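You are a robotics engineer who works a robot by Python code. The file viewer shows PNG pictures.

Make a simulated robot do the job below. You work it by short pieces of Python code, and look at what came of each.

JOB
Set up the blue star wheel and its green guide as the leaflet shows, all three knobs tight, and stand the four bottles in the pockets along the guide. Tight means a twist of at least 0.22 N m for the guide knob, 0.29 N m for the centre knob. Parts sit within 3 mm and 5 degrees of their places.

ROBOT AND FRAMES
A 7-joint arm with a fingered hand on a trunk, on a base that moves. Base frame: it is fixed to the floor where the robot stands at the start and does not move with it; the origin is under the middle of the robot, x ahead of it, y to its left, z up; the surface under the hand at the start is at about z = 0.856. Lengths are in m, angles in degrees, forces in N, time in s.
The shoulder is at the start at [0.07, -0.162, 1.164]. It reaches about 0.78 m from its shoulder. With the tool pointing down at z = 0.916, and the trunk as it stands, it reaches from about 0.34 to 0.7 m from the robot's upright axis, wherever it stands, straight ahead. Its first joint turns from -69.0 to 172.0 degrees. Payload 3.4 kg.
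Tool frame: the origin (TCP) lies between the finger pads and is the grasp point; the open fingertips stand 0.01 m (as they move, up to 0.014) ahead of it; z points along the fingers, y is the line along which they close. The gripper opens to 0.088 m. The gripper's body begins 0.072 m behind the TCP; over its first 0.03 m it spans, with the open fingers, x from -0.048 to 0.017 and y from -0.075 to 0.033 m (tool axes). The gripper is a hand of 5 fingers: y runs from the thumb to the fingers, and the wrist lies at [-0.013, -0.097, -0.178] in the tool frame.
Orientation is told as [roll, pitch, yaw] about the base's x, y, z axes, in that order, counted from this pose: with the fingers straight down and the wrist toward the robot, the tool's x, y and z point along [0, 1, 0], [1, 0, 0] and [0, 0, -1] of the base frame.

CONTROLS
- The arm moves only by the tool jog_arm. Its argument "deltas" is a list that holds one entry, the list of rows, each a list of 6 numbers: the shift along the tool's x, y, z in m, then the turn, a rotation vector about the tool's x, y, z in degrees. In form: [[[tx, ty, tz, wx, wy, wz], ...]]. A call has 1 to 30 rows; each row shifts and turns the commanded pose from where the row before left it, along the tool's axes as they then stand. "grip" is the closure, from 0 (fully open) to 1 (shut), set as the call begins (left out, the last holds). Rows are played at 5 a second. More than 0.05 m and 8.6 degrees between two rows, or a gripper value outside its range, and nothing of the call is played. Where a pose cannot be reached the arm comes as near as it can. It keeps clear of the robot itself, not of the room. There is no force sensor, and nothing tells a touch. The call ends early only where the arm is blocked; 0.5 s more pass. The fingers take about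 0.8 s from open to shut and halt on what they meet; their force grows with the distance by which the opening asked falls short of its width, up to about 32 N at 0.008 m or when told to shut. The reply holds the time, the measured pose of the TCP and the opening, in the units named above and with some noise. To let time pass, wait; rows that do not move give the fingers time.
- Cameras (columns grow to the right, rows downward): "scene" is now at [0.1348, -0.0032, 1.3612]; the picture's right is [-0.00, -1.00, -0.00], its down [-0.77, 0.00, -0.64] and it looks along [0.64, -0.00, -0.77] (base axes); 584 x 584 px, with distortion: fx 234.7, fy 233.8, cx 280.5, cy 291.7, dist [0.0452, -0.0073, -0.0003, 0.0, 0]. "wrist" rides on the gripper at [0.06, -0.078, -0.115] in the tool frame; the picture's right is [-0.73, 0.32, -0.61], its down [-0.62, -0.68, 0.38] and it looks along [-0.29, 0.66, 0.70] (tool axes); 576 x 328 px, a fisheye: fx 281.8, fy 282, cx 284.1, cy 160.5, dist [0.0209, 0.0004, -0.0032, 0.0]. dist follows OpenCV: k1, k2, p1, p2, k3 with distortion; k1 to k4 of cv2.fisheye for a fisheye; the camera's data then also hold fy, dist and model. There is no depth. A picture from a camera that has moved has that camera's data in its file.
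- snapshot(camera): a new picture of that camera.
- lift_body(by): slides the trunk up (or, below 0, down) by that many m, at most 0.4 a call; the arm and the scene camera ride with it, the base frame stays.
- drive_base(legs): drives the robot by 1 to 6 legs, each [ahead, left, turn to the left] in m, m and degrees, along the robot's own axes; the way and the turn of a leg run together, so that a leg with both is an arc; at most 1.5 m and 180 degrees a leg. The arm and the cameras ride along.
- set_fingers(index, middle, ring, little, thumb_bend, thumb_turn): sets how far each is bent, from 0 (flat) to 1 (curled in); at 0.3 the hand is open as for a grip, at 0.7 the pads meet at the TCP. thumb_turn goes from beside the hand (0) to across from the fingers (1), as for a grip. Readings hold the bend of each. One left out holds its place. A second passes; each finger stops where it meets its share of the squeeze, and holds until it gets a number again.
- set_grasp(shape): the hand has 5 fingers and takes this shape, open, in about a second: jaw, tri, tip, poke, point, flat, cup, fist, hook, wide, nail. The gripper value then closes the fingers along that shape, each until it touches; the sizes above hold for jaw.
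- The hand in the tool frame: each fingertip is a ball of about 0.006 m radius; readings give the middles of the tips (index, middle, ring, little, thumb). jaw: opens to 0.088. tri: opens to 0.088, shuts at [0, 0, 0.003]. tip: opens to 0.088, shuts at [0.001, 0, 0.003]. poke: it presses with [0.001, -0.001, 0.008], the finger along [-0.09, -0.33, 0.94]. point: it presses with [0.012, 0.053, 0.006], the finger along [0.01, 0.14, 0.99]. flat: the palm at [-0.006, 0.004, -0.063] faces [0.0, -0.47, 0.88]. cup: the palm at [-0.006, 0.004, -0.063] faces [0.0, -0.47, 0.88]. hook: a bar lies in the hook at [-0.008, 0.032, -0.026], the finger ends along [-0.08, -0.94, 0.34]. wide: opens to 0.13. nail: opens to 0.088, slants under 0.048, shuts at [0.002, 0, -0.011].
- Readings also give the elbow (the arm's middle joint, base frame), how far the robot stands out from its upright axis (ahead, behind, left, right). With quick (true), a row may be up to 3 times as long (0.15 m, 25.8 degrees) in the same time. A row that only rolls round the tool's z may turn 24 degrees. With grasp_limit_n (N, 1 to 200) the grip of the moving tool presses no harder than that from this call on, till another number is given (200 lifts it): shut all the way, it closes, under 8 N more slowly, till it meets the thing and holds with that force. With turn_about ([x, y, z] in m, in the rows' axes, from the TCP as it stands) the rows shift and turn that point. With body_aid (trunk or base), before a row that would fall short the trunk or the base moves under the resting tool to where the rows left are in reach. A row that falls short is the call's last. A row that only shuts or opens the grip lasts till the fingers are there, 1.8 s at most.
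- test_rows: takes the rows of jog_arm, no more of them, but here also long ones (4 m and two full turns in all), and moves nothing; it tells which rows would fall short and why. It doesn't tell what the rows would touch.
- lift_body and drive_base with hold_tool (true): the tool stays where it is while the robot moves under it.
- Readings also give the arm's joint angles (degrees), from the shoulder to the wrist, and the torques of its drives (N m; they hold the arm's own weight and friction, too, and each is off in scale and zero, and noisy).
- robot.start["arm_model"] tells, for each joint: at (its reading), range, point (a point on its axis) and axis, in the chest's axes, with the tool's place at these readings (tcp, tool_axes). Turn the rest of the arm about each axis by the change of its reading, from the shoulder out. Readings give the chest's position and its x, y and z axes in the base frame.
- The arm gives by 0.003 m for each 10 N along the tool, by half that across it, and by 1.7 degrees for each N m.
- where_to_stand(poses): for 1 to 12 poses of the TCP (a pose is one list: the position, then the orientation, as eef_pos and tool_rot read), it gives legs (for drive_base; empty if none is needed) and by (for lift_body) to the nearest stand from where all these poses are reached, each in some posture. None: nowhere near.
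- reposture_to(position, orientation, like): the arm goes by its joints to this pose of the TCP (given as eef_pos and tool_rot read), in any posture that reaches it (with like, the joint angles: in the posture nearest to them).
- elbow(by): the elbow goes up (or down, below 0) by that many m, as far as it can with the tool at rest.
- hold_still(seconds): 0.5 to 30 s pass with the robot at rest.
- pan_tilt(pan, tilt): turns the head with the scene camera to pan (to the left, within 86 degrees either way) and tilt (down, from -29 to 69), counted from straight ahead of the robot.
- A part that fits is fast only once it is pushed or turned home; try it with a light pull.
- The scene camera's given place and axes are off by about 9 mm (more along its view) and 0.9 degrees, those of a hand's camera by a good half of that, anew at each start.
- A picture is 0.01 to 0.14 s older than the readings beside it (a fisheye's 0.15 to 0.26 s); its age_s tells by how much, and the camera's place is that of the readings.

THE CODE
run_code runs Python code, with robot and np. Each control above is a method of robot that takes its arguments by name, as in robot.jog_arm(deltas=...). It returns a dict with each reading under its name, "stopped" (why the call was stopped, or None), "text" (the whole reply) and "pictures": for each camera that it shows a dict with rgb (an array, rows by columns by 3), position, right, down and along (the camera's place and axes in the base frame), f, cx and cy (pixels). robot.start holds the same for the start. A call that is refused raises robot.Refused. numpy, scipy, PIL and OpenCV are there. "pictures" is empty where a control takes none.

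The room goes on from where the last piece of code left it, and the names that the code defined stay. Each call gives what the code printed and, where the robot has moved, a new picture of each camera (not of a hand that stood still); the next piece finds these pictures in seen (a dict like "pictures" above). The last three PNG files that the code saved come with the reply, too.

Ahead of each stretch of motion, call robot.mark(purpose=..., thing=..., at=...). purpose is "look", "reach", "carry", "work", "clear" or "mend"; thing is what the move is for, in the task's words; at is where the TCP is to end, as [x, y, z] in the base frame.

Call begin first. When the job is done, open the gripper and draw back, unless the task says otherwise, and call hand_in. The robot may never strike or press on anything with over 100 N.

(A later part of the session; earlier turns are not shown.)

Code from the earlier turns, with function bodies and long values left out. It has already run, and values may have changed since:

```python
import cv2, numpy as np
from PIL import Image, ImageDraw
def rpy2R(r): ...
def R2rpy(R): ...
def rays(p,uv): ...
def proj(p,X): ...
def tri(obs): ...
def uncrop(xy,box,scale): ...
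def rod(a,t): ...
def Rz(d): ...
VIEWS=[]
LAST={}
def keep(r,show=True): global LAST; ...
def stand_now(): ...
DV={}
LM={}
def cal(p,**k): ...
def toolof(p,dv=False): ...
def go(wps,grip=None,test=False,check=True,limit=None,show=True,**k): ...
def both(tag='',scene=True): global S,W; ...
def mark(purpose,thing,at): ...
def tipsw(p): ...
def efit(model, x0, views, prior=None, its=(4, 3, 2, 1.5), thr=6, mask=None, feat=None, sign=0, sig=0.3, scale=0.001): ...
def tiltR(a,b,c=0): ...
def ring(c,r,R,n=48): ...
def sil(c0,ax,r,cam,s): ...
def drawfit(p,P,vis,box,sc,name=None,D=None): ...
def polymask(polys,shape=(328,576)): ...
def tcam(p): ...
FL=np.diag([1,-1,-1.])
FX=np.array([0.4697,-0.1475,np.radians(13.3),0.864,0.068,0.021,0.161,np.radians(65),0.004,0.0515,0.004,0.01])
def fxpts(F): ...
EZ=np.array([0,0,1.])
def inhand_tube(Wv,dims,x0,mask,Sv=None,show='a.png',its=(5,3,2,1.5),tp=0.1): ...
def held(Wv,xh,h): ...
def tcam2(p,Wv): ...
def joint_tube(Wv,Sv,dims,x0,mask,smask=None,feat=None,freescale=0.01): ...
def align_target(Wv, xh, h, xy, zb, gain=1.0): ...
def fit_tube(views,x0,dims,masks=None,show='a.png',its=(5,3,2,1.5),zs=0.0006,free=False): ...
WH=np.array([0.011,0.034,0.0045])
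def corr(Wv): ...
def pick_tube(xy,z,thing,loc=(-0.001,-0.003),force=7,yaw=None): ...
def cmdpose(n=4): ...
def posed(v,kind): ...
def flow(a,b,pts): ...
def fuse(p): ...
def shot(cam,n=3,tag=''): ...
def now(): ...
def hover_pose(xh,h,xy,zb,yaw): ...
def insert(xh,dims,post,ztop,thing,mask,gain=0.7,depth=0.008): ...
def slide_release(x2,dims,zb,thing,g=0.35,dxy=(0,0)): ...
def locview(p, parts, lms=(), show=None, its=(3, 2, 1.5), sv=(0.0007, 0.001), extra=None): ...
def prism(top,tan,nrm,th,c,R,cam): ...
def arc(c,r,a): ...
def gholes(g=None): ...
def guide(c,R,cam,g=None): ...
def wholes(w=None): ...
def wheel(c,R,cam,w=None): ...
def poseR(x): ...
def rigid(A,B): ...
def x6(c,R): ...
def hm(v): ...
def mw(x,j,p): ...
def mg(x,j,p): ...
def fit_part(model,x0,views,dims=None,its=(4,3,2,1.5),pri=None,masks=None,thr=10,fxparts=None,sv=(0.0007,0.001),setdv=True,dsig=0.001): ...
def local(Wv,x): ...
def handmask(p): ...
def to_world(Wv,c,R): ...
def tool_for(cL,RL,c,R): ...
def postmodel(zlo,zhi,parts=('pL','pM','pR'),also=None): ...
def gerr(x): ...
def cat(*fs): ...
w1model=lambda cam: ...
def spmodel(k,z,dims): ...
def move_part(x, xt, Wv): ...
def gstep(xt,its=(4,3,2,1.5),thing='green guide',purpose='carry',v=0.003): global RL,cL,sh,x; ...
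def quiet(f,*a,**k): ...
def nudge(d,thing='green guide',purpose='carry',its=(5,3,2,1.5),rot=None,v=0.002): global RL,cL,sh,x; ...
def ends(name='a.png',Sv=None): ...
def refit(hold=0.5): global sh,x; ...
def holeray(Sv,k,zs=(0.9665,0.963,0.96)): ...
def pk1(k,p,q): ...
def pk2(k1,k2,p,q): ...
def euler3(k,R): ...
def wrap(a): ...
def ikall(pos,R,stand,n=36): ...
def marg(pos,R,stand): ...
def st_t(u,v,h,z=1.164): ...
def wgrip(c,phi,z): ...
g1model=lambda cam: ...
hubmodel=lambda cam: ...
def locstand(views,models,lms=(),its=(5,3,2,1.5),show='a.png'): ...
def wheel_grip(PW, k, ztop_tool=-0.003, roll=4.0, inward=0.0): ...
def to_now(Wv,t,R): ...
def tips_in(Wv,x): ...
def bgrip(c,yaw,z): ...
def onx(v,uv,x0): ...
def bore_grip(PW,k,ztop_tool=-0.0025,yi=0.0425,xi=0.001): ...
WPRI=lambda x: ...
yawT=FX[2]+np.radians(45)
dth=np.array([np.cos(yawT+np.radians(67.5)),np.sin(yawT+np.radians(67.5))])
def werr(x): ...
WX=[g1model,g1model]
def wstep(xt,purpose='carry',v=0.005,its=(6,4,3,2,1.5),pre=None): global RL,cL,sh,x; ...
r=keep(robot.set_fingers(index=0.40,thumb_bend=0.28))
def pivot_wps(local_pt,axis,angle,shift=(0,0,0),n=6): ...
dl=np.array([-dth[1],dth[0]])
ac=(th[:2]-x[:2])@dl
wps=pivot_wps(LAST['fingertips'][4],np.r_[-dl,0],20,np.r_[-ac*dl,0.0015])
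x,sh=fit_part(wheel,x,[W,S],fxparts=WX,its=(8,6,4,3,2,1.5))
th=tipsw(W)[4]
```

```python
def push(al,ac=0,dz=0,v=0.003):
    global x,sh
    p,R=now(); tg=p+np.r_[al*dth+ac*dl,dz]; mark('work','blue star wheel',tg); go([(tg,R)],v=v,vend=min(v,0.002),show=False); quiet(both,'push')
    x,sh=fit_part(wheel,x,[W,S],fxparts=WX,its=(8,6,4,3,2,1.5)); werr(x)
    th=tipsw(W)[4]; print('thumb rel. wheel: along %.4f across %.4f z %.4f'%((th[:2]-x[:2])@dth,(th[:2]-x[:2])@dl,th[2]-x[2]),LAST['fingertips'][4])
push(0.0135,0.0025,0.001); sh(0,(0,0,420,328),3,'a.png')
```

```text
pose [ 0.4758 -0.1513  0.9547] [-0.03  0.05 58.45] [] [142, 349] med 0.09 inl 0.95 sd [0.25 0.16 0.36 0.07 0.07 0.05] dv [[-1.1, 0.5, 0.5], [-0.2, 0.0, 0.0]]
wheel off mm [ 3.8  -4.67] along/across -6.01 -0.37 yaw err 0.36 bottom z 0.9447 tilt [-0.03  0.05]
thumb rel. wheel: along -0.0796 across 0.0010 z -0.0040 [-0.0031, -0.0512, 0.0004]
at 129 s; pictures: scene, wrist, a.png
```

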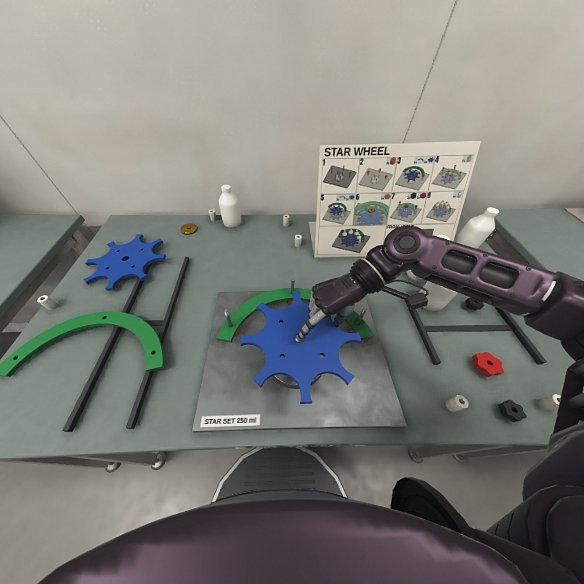

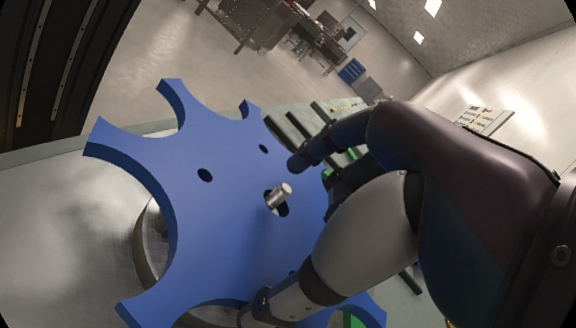

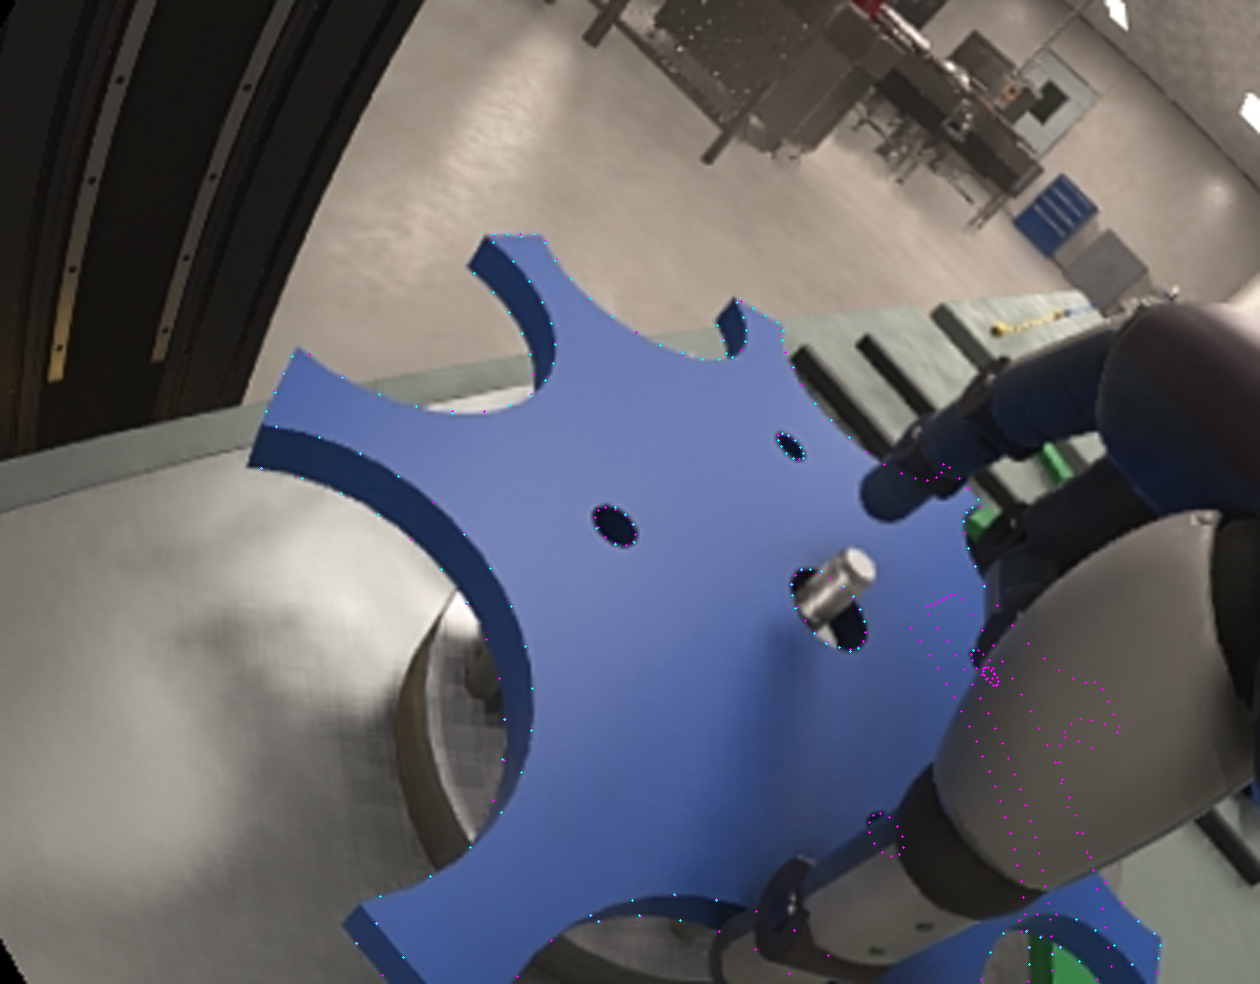

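```python
push(0.005,0.0,-0.0005,v=0.002); sh(0,(0,0,420,328),3,'a.png')
```

```text
pose [ 0.4743 -0.1507  0.9527] [-1.15 -5.83 54.25] [] [40, 210] med 0.15 inl 0.90 sd [0.24 0.25 0.32 0.15 0.31 0.15] dv [[-2.2, 0.3, 0.1], [-0.1, 0.0, 0.1]]
wheel off mm [ 2.26 -4.07] along/across -4.63 0.53 yaw err -3.84 bottom z 0.9427 tilt [-1.15 -5.83]
thumb rel. wheel: along -0.0743 across 0.0000 z -0.0032 [-0.0041, -0.0508, 0.0015]
at 130 s; pictures: scene, wrist, a.png
```

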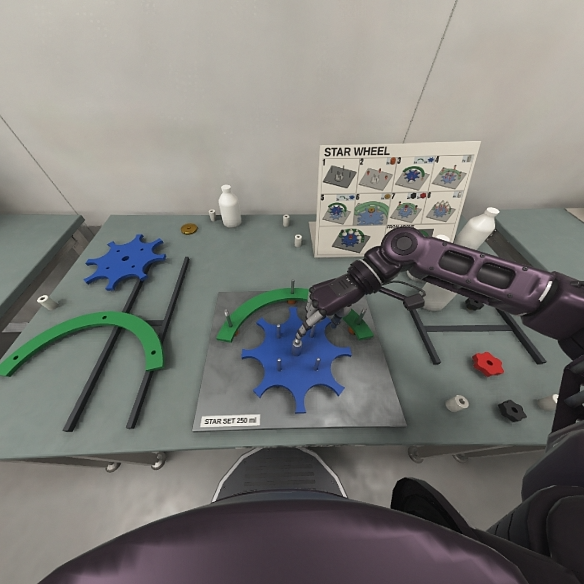

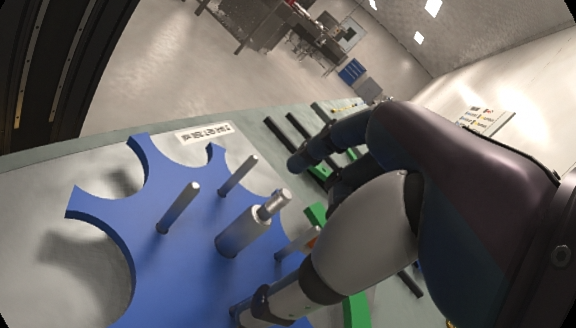

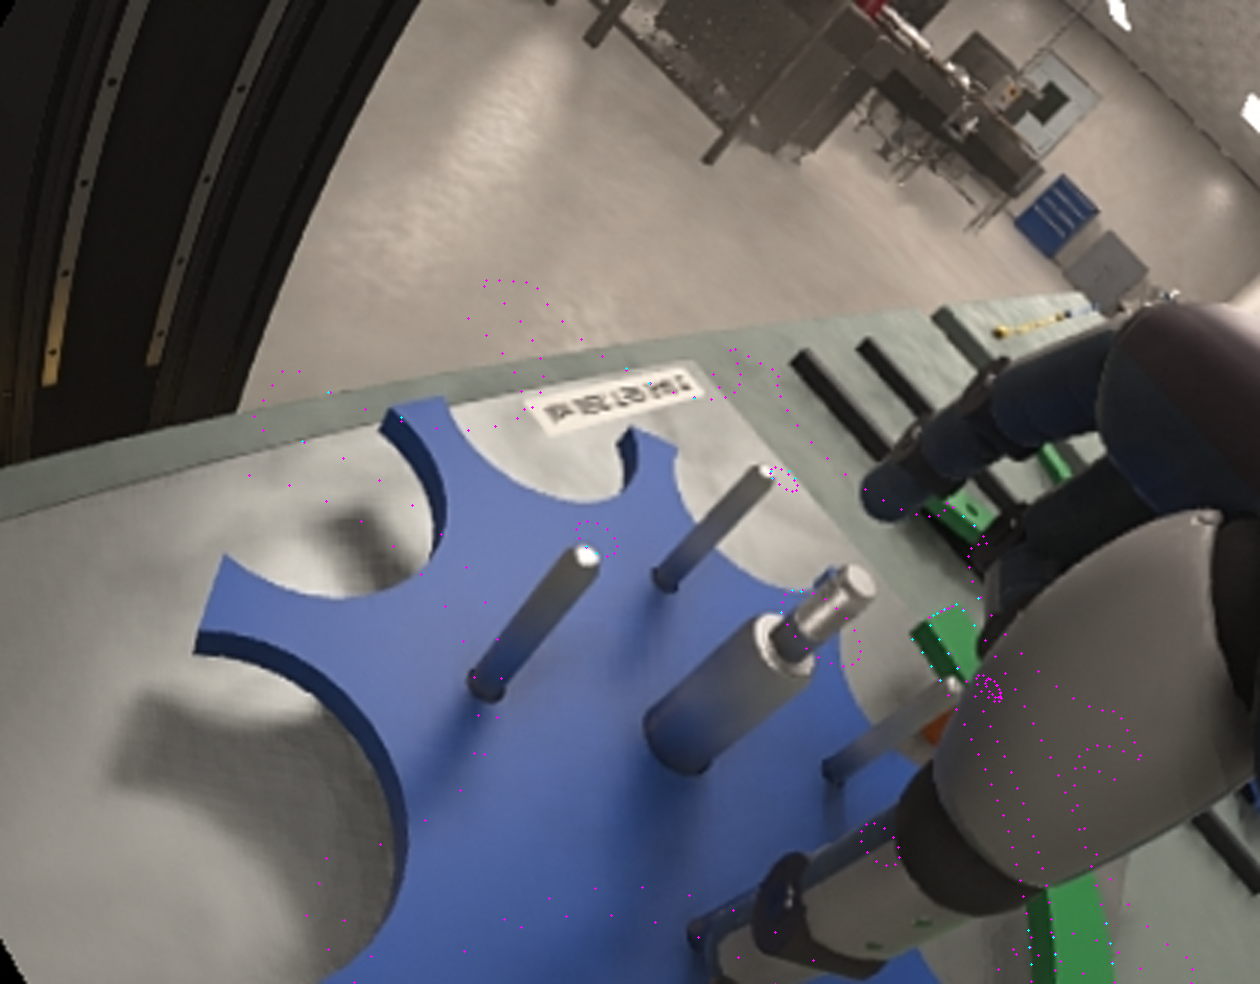

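```python
DV[W['id']]=np.zeros(6); DV[S['id']]=np.zeros(6)
x,sh=fit_part(wheel,np.r_[FX[:2],0.8955,0,0,yawT],[W,S],fxparts=WX,its=(4,3,2,1.5)); werr(x); PW1=x[:6].copy()
def inrobot(X): 
    st=LAST['robot x, y, heading']; return Rz(-st[2])@(np.array(X)-[st[0],st[1],0])
print(W['id'])
v1,v2,v3=cal(VIEWS[101]),cal(VIEWS[115]),cal(W)
for a,b,c in (((211,214),(71,368),(50,385)),((311,184),(172,350),(153,365)),((213,184),(74,336),(53,352))):
    X,e=tri([(v1,uncrop(a,(0,0),3)),(v2,uncrop(b,(0,0),3)),(v3,uncrop(c,(0,0),3))]); print(inrobot(X),e)
# silhouettes of the column as bearings seen from the camera, in the robot's frame
for v,pts in ((v1,[(107,375),(60,150),(392,240),(470,5)]),(v3,[(238,408),(418,5)])):
    for p_ in pts:
        d=Rz(-LAST['robot x, y, heading'][2])@rays(v,uncrop(p_,(0,0),3))[0]; c=inrobot(v['position']); print(c.round(3),'bearing %.1f'%np.degrees(np.arctan2(d[1],d[0])),'elev %.0f'%np.degrees(np.arcsin(d[2])),'y at x=0,-0.05,-0.1,-0.15',[round(c[1]+d[1]/d[0]*(xx-c[0]),3) for xx in (0,-0.05,-0.1,-0.15)])
im=VIEWS[101]['rgb'][:140,:170].astype(float); Image.fromarray(cv2.resize(np.clip(255*(im/255)**0.45,0,255).astype(np.uint8),None,fx=6,fy=6,interpolation=cv2.INTER_CUBIC)).save('a.png')
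```

```text
pose [ 0.4723 -0.147   0.8956] [-0.02  0.07 58.34] [] [134, 327] med 0.11 inl 0.94 sd [0.18 0.17 0.24 0.09 0.11 0.05] dv [[-1.7, 0.8, -0.2], [-0.2, 0.0, 0.1]]
wheel off mm [ 0.29 -0.32] along/across -0.43 -0.05 yaw err 0.25 bottom z 0.8856 tilt [-0.02  0.07]
119
[-0.028  -0.0541  0.6457] [0.0004, 0.0003, 0.0002]
[-0.0296  0.0188  0.6445] [0.0003, 0.0004, 0.0002]
[-0.0446 -0.0481  0.6546] [0.0001, 0.0001, 0.0001]
[ 0.336 -0.179  1.098] bearing 174.2 elev -58 y at x=0,-0.05,-0.1,-0.15 [np.float64(-0.145), np.float64(-0.14), np.float64(-0.135), np.float64(-0.13)]
[ 0.336 -0.179  1.098] bearing 174.9 elev -44 y at x=0,-0.05,-0.1,-0.15 [np.float64(-0.149), np.float64(-0.145), np.float64(-0.14), np.float64(-0.136)]
[ 0.336 -0.179  1.098] bearing 142.5 elev -50 y at x=0,-0.05,-0.1,-0.15 [np.float64(0.079), np.float64(0.117), np.float64(0.156), np.float64(0.194)]
[ 0.336 -0.179  1.098] bearing 142.6 elev -34 y at x=0,-0.05,-0.1,-0.15 [np.float64(0.078), np.float64(0.116), np.float64(0.155), np.float64(0.193)]
[ 0.34  -0.201  1.05 ] bearing 140.8 elev -44 y at x=0,-0.05,-0.1,-0.15 [np.float64(0.076), np.float64(0.117), np.float64(0.158), np.float64(0.199)]
[ 0.34  -0.201  1.05 ] bearing 140.9 elev -17 y at x=0,-0.05,-0.1,-0.15 [np.float64(0.075), np.float64(0.116), np.float64(0.157), np.float64(0.197)]
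at 130 s; pictures: a.png
```

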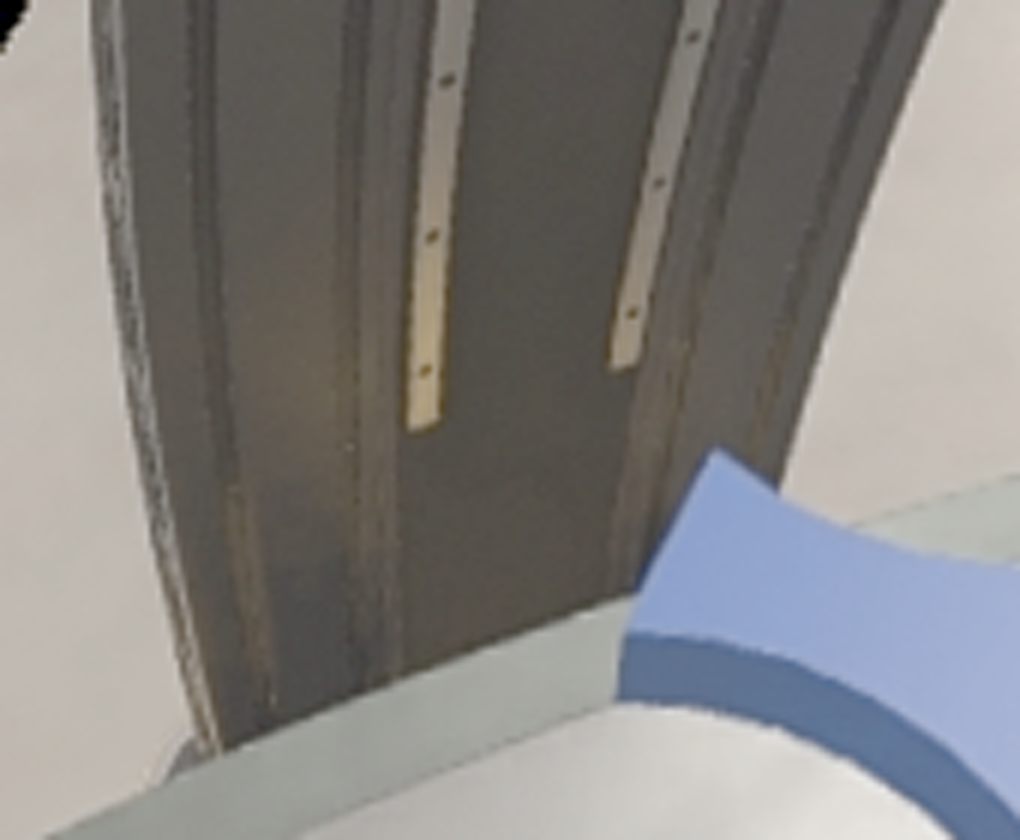

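```python
st=stand_now(); d=fxpts(FX)
for k in ('pL','pM','pR','pin1','pin2','pin3','pin4'):
    print(k,[(y,min(marg(np.r_[d[k],z],(0,0,y),st) for z in (0.925,1.01))) for y in range(0,151,15)])
for k in ('w1','w2','w3','w5'):
    print(k,[(y,min(marg(np.r_[LM[k][:2],z],(0,0,y),st) for z in (0.878,0.95))) for y in range(-60,121,15)])
```

```text
pL [(0, 10), (15, 15), (30, 20), (45, 22), (60, 24), (75, 27), (90, 32), (105, 37), (120, 31), (135, 22), (150, 16)]
pM [(0, 15), (15, 18), (30, 23), (45, 29), (60, 34), (75, 36), (90, 34), (105, 25), (120, 17), (135, 7), (150, -1)]
pR [(0, 1), (15, 2), (30, 5), (45, 9), (60, 15), (75, 21), (90, 27), (105, 18), (120, 15), (135, 8), (150, 2)]
pin1 [(0, 7), (15, 3), (30, 2), (45, 3), (60, 5), (75, 10), (90, 15), (105, 21), (120, 27), (135, 26), (150, 16)]
pin2 [(0, -1), (15, -1), (30, -1), (45, -1), (60, 3), (75, 8), (90, 14), (105, 20), (120, 26), (135, 19), (150, 14)]
pin3 [(0, -1), (15, -1), (30, -1), (45, -1), (60, -1), (75, -1), (90, -1), (105, 3), (120, 8), (135, 13), (150, 18)]
pin4 [(0, -1), (15, -1), (30, -1), (45, -1), (60, -1), (75, -1), (90, -1), (105, 4), (120, 10), (135, 16), (150, 21)]
w1 [(-60, -1), (-45, -1), (-30, -1), (-15, -1), (0, -1), (15, -1), (30, 1), (45, 7), (60, 12), (75, 17), (90, 21), (105, 20), (120, 12)]
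w2 [(-60, 16), (-45, 17), (-30, 19), (-15, 24), (0, 25), (15, 22), (30, 24), (45, 24), (60, 16), (75, 9), (90, 2), (105, -1), (120, -1)]
w3 [(-60, 37), (-45, 38), (-30, 34), (-15, 36), (0, 25), (15, -1), (30, -1), (45, -1), (60, -1), (75, -1), (90, -1), (105, -1), (120, -1)]
w5 [(-60, -1), (-45, -1), (-30, -1), (-15, -1), (0, -1), (15, -1), (30, -1), (45, -1), (60, -1), (75, -1), (90, -1), (105, -1), (120, -1)]
at 130 s; pictures: none, as the robot has not moved
```

```python
p,R=now(); tg=np.r_[LM['w1'][:2],0.93]; Rg=rpy2R((0,0,95))
mark('reach','white spacer',tg)
go([(p+[0,-0.005,0.045],R),([0.49,-0.33,1.02],(0,0,108)),(tg+[0,0,0.05],Rg)],v=0.04)
keep(robot.set_grasp(shape='tri'),False)
go([(tg,Rg)],grip=0.4,v=0.02); both('hover_white1')
xo=fit_tube([W],LM['w1'],WH,zs=0.001,its=(8,5,3,2,1.5)); print(LAST['fingertips'])
```

```text
t 133.2 at [ 0.4452 -0.4634  0.9789] [-0.24 -0.15 94.91] err mm [-0.4 -0.2 -1.1] deg [ 0.17 -0.22 -0.09] w 0.075 
   q [71.7, 113.1, -79.7, 122.6, 129.5, -71.4, -81.1] el [0.2152, -0.6329, 1.2007] tq [0.18, 3.26, 2.84, 0.04, 0.52, 0.16, 0.12]
t 135.6 at [ 0.447  -0.4622  0.9301] [ 0.17  0.29 95.  ] err mm [1.4 1.  0.1] deg [-0.31  0.15 -0.  ] w 0.0523 
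   q [68.7, 110.2, -87.6, 121.4, 125.8, -63.2, -85.4] el [0.2347, -0.6316, 1.1955] tq [0.83, 4.54, 2.85, 0.82, 0.48, 0.12, 0.15]
views W 121 S 122
tube [ 0.4457 -0.4641  0.8867] 79 0.19 0.94 [0.13 0.19 0.41]
[[0.0067, 0.0329, 0.0025], [-0.0071, 0.0319, 0.0031], [-0.0207, -0.0058, -0.0475], [-0.0315, -0.0068, -0.0513], [-0.0002, -0.0332, 0.0029]]
at 136 s; pictures: scene, wrist, a.png
```

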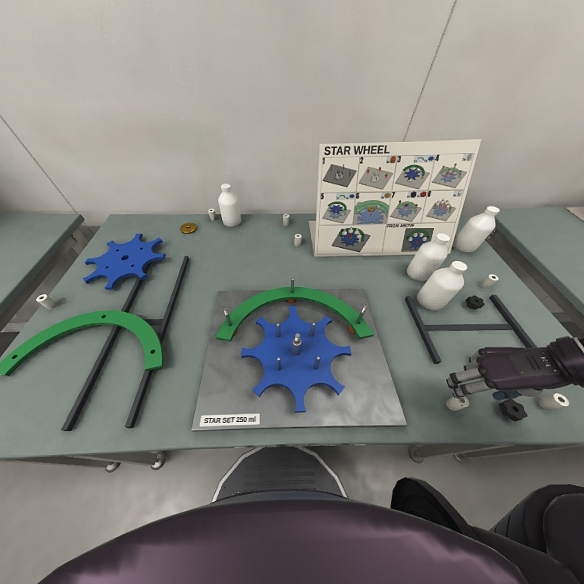

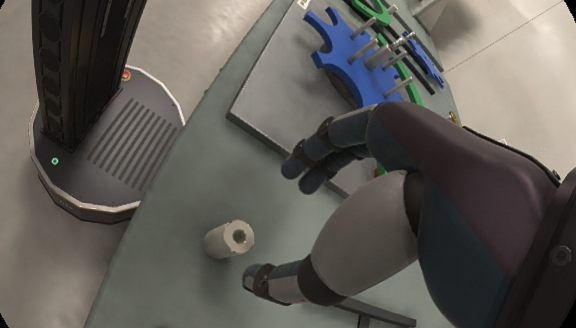

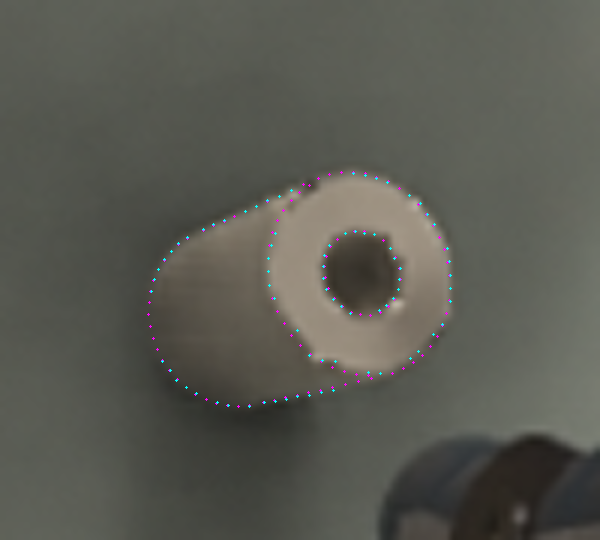

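```python
pick_tube(xo[:2],0.880,'white spacer',loc=(-0.0005,-0.002),force=5)
t,Rt=toolof(VIEWS[-2],True); x0=np.r_[Rt.T@(xo-t),0,0]; print('before',x0)
THUMBW=polymask([[(252,262),(257,236),(330,232),(330,300),(250,300)],[(262,185),(268,205),(294,203),(306,221),(330,215),(330,150)]])
xh=inhand_tube(W,WH,np.r_[-0.001,-0.003,x0[2],0,0],THUMBW)
```

```text
t 136.7 at [ 0.4435 -0.4622  0.8796] [ 0.22 -0.27 94.87] err mm [-1.5  0.  -0.4] deg [ 0.25  0.24 -0.13] w 0.0529 
   q [65.9, 106.8, -95.9, 118.6, 125.0, -54.7, -91.8] el [0.2495, -0.6314, 1.1864] tq [1.07, 4.94, 2.62, 1.22, 0.36, 0.09, 0.11]
views W 123 S 122
grip 1.0 w 0.0165 tips [[0.007, 0.01, 0.0038], [-0.0081, 0.0139, 0.0034], [-0.0207, -0.0058, -0.0475], [-0.0315, -0.0068, -0.0513], [0.0006, -0.0181, 0.0016]] bend [0.66, 0.63, 0.95, 0.96, 0.6, 1.0] None
views W 124 S 122
before [-0.0019 -0.0021 -0.0071  0.      0.    ]
in hand [-0.0025 -0.0017 -0.005 ] [0.77 0.21] 47 0.1 0.96 [0.26 0.32 0.51]
at 139 s; pictures: scene, wrist, a.png
```

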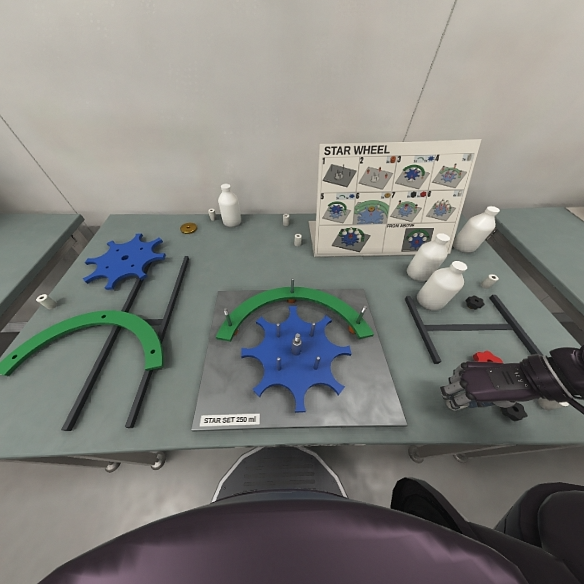

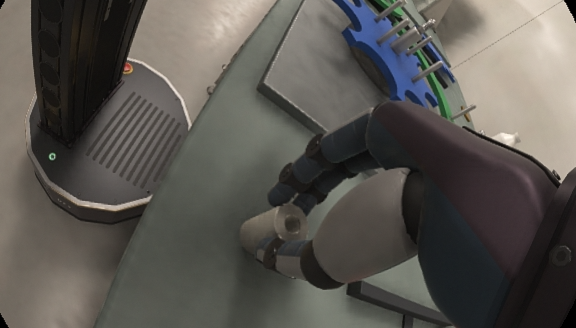

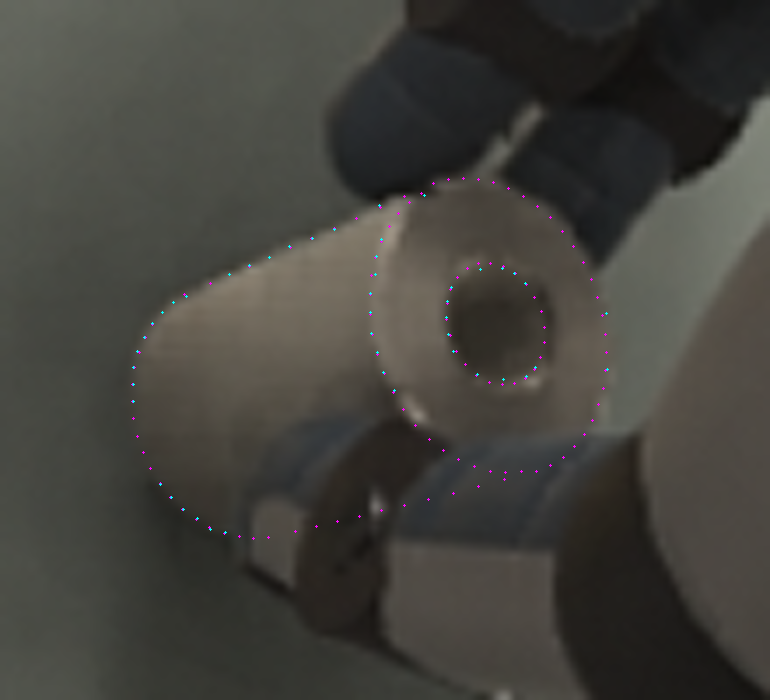

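```python
ZT={'pL':0.9565,'pR':0.9565,'pM':0.9445,'pin1':0.9445,'pin2':0.9445,'pin3':0.9445,'pin4':0.9445}
PLACED=[]
def scene_model(cam,skip=()):
    fs=[g1model,w1model,postmodel(0.90,0.938,[k for k in ZT if k not in PLACED])]
    fs.append(lambda cam:(lambda P,T:(P,T,np.ones(len(P),bool)))(*sil(np.r_[FX[:2],0],EZ,FX[11],cam,np.linspace(0.90,0.935,10))))
    return cat(*fs)(cam)
def heldmask(Wv,xh,dims):
    q=tcam(Wv); Rs=tiltR(xh[3],xh[4])@FL; P=np.vstack([ring(xh[:3]-Rs[:,2]*h,dims[0]+0.0015,Rs)[0] for h in (0,dims[1])])
    return polymask([cv2.convexHull(proj(q,P).astype(np.float32))[:,0]])
def locview2(p,model,mask=None,show=None,its=(4,3,2,1.5),sv=(0.001,0.0012)):
    def m(x,j,_):
        q=cal(p,dv=x); return (*model(q['position']),q)
    mk=hm(p)
    if mask is not None: mk=mask if mk is None else mk|mask
    x,info=efit(m,np.zeros(6),[p],prior=lambda x:x/np.repeat(sv,3),its=its,thr=7,mask=mk,sig=0.45)
    DV[p['id']]=x; print('loc',p['id'],(x*np.r_[[1000]*3,[57.3]*3]).round(2),info['n'],round(info['med'],2),round(info['inl'],2),(info['sd'][:3]*1000).round(2))
    if show:
        P,T,v,q=m(x,0,p); drawfit(q,P,v,(0,0,400,328) if p['cam']=='wrist' else (130,240,420,440),3,show,D=info['D'][0])
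def carry_tube(xh,dims,post,yaw,thing,via=(),lift=0.13,mask=None,zt=None,v=0.045):
    tg,Rg=hover_pose(np.r_[xh[:3],0,0],dims[1],fxpts(FX)[post],(ZT[post] if zt is None else zt)+0.013,yaw)
    p0,R=now(); mark('carry',thing,tg)
    go(([(p0+[0,0,lift],R)] if lift else [])+list(via)+[(tg+[0,0,0.04],Rg),(tg,Rg)],v=v); both('hover_'+post)
    return measure_tube(xh,dims,post,mask)
def measure_tube(xh,dims,post,mask=None):
    xh=inhand_tube(W,dims,xh,THUMBW if mask is None else mask,None,show=None); locview2(W,scene_model,heldmask(W,xh,dims),'b.png')
    xh=inhand_tube(W,dims,xh,THUMBW if mask is None else mask,S,its=(2,1.5))
    top,b,ax=held(W,xh,dims[1]); print('off mm',((b[:2]-fxpts(FX)[post])*1000).round(2),'bottom %.4f'%b[2],'axis',ax); return xh
xh=carry_tube(xh,WH,'pin2',105,'white spacer',via=[([0.52,-0.33,1.03],(0,0,100))])
```

```text
t 142.1 at [ 0.5145 -0.172   0.9863] [ -0.01   0.   104.81] err mm [ 1.4  1.1 -0.2] deg [ 0.   -0.01 -0.19] w 0.0137 
   q [72.0, 54.4, -67.8, 124.3, 100.8, -68.2, -25.6] el [0.4807, -0.5082, 1.1128] tq [9.17, 2.08, 3.01, 0.81, 0.28, 0.56, 0.09]
views W 125 S 126
in hand [-0.0033 -0.0031 -0.0073] [1.3  4.23] 46 0.16 0.93 [0.26 0.35 0.5 ]
loc 125 [-1.34 -0.06  0.2   0.    0.01 -0.02] 270 0.2 0.94 [0.18 0.16 0.17]
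in hand [-0.0035 -0.0028 -0.0069] [1.55 4.34] 50 0.13 0.9 [0.34 0.45 0.69]
off mm [-0.99 -1.37] bottom 0.9595 axis [0.066  0.0454 0.9968]
at 142 s; pictures: scene, wrist, b.png, a.png
```

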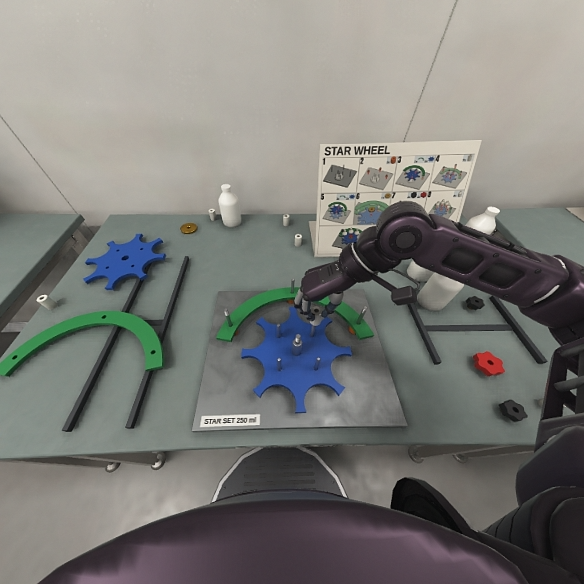

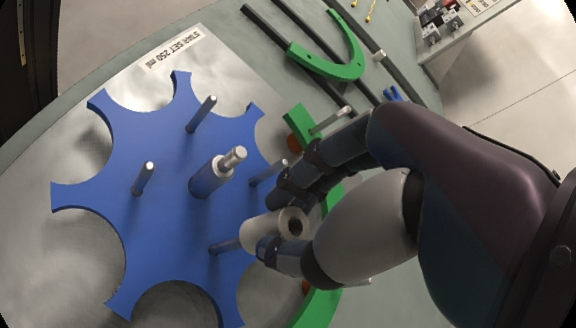

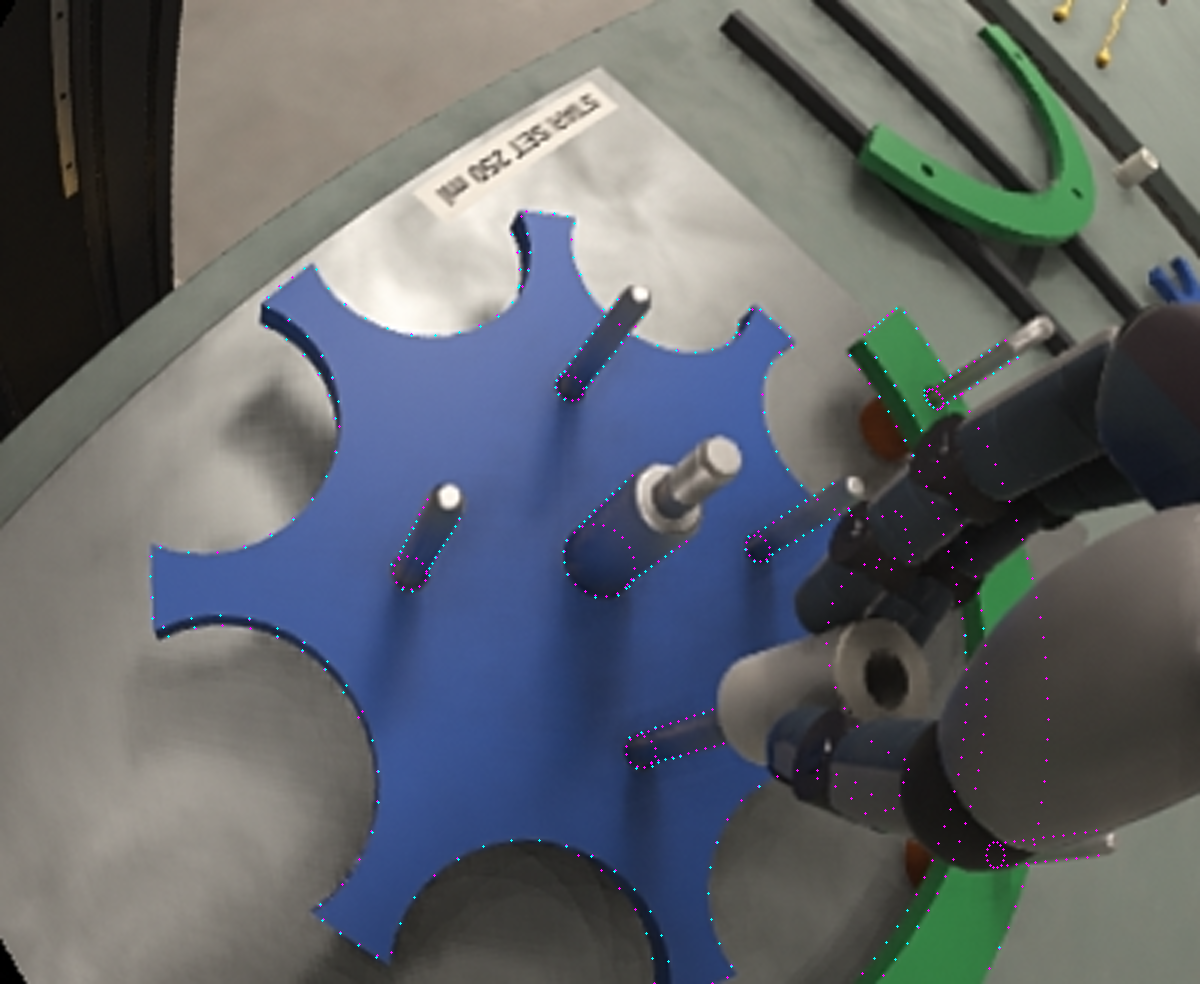

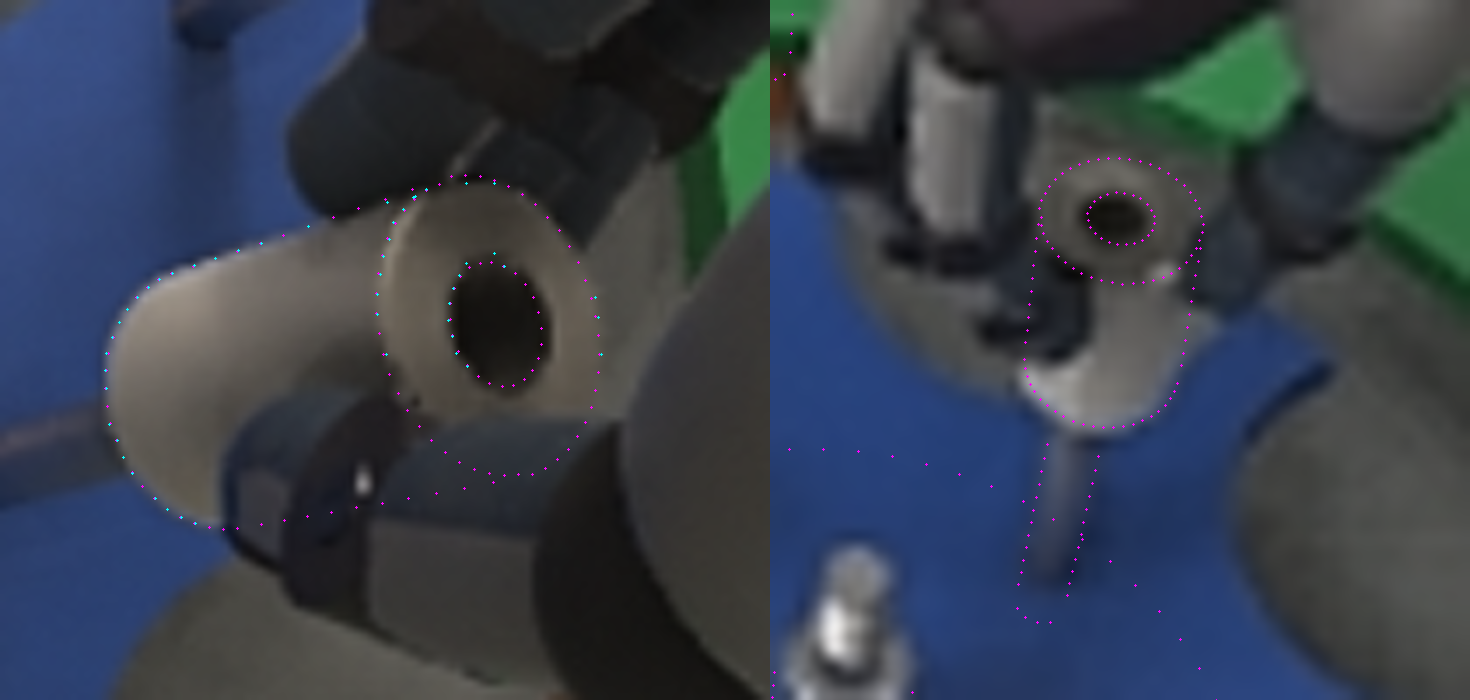

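```python
import inspect
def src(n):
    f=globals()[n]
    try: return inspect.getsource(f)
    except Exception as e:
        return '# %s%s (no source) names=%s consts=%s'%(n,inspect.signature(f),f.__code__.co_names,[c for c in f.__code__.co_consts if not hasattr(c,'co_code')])
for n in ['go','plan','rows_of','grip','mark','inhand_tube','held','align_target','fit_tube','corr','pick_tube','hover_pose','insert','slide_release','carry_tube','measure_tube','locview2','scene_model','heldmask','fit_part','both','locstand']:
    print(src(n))
```

```text
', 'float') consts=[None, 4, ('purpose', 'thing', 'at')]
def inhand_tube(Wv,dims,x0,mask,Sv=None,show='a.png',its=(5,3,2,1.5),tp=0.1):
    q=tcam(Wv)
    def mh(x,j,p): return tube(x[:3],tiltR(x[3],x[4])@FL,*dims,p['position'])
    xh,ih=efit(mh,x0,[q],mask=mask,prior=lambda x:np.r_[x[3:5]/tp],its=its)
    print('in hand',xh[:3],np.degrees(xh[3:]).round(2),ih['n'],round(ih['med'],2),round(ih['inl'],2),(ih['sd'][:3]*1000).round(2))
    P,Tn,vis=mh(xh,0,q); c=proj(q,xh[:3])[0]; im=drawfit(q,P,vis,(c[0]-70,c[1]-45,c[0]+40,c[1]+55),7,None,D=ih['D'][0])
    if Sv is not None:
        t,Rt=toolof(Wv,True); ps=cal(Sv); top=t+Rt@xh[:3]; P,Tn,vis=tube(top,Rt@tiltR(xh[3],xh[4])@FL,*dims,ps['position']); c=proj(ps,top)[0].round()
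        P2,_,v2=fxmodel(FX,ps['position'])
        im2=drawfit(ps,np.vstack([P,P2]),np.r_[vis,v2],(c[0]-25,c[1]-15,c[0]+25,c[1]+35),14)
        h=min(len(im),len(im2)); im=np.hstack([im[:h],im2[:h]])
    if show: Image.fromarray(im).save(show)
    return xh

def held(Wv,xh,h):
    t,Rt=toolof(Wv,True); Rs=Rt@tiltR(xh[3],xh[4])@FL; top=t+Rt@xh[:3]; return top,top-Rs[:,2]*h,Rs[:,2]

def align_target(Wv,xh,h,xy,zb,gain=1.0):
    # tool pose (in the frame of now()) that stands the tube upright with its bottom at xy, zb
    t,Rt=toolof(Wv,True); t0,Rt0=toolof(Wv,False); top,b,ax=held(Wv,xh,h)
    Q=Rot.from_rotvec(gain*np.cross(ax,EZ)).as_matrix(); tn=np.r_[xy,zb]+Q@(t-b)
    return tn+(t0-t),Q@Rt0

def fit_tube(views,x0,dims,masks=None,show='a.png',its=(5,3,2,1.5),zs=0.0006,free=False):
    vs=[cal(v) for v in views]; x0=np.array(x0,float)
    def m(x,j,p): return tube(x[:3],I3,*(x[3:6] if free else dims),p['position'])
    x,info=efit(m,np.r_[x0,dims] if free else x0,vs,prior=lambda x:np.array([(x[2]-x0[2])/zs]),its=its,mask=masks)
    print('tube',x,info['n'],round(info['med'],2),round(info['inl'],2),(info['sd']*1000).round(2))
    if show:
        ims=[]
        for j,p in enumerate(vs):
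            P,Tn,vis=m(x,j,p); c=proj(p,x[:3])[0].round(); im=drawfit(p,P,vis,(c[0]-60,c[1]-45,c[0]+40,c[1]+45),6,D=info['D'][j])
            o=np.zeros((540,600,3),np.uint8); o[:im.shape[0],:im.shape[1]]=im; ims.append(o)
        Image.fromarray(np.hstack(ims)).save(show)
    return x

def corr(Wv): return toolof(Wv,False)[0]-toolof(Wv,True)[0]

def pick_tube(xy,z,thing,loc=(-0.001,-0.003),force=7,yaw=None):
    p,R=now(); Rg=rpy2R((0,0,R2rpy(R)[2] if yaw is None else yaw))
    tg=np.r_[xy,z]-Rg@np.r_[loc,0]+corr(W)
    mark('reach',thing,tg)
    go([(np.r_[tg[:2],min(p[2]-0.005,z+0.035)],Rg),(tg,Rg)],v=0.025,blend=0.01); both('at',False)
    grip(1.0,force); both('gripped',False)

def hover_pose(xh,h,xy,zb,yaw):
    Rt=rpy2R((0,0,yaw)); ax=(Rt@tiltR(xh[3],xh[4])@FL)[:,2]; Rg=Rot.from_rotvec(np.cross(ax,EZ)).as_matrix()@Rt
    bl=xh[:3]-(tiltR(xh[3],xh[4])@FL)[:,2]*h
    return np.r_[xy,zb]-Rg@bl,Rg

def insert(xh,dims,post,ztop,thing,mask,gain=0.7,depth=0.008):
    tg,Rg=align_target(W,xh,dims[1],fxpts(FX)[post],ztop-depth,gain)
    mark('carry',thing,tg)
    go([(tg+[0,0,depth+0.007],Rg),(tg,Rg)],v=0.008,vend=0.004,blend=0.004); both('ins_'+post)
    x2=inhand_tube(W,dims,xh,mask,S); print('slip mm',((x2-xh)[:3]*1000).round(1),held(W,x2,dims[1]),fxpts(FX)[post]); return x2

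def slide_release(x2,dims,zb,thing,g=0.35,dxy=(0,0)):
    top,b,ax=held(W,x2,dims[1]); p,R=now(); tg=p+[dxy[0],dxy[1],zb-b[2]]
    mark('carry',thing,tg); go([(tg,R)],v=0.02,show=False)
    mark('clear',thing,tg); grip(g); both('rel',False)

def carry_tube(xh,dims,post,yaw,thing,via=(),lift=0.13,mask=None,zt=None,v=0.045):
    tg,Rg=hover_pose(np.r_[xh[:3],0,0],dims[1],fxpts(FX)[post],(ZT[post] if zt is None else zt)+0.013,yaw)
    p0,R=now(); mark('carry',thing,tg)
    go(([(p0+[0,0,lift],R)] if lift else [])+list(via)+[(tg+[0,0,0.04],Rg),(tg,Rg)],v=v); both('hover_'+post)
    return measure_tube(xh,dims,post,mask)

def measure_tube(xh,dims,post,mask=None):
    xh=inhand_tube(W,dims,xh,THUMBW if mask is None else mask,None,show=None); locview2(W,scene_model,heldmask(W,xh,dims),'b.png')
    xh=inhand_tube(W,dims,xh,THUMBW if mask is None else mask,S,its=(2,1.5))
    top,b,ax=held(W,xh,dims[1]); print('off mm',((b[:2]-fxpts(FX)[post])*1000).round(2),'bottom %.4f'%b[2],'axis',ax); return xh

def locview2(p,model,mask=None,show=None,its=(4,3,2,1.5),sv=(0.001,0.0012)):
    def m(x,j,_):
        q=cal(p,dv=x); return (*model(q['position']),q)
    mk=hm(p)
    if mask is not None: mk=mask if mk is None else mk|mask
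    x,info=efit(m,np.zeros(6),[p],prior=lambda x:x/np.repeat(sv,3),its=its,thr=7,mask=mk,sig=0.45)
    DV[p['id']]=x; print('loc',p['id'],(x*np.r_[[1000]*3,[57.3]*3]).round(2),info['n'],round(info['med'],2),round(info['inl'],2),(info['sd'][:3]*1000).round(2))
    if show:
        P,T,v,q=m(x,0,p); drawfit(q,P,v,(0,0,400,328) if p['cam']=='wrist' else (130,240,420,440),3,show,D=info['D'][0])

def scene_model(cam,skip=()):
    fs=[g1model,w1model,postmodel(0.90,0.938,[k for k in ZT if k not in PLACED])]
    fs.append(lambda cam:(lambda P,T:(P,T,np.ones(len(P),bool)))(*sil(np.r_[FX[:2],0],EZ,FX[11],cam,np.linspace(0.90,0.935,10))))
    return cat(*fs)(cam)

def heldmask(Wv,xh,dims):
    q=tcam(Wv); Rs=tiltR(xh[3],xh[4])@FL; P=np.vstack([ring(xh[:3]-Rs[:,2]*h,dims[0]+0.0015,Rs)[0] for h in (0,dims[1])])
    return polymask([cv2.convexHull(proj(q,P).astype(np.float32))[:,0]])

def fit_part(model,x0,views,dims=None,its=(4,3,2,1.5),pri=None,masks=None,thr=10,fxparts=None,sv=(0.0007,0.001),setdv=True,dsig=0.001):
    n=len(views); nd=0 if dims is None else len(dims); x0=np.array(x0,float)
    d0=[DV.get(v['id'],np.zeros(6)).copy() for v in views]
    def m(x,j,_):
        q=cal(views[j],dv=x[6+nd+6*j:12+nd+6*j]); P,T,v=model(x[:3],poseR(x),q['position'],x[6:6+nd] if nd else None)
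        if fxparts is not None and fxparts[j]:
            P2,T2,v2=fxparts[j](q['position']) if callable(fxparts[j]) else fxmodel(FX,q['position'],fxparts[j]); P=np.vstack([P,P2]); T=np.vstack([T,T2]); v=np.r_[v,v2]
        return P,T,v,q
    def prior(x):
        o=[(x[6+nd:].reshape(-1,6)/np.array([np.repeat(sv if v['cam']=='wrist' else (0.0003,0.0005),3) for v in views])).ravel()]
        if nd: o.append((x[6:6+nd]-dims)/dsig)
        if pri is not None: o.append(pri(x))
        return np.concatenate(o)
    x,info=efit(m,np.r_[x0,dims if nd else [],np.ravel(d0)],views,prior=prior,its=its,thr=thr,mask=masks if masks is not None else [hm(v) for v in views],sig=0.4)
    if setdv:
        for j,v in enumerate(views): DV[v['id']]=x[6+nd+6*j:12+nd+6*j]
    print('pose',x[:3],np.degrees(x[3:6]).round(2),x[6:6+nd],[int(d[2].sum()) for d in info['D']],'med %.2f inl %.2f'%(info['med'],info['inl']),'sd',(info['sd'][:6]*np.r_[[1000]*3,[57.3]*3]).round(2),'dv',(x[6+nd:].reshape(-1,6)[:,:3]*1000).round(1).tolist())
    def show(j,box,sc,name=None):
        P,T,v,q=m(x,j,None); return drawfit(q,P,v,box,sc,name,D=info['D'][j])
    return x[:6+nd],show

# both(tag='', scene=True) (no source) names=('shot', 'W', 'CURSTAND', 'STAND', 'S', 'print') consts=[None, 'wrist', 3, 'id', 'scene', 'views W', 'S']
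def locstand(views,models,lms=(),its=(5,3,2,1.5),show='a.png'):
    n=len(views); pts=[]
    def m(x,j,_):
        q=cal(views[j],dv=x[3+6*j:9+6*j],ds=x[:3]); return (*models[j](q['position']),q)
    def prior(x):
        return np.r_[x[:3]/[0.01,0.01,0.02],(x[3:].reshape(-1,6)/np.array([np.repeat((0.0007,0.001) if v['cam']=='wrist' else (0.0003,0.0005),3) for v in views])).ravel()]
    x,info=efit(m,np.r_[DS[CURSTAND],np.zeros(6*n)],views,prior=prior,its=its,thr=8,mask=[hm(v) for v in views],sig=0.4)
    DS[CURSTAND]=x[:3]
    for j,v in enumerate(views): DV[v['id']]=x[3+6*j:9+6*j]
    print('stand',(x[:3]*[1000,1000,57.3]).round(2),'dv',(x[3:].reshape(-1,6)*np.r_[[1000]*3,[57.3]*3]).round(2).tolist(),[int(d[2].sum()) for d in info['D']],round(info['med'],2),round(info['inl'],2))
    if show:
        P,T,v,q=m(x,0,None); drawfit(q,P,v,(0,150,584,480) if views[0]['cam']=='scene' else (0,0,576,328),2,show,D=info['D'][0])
at 142 s; pictures: none, as the robot has not moved
```

```python
x2=insert(xh,WH,'pin2',ZT['pin2'],'white spacer',THUMBW,gain=0.9)
```

```text
t 143.4 at [ 0.5123 -0.1724  0.9638] [ -3.83  -1.18 105.18] err mm [-1.6 -0.7  0.6] deg [-0.23  0.02  0.32] w 0.0137 
   q [67.9, 56.4, -68.6, 127.0, 95.1, -63.3, -27.6] el [0.469, -0.5181, 1.1018] tq [8.44, 1.68, 2.89, 1.48, 0.14, 0.68, 0.15]
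views W 127 S 128
in hand [-0.0039 -0.0026 -0.0064] [1.37 4.72] 44 0.1 0.93 [0.3  0.39 0.56]
slip mm [-0.4  0.1  0.5] (array([ 0.5163, -0.1742,  0.9704]), array([ 0.5158, -0.1745,  0.9364]), array([0.0141, 0.0074, 0.9999])) [ 0.516 -0.174]
at 143 s; pictures: scene, wrist, a.png
```

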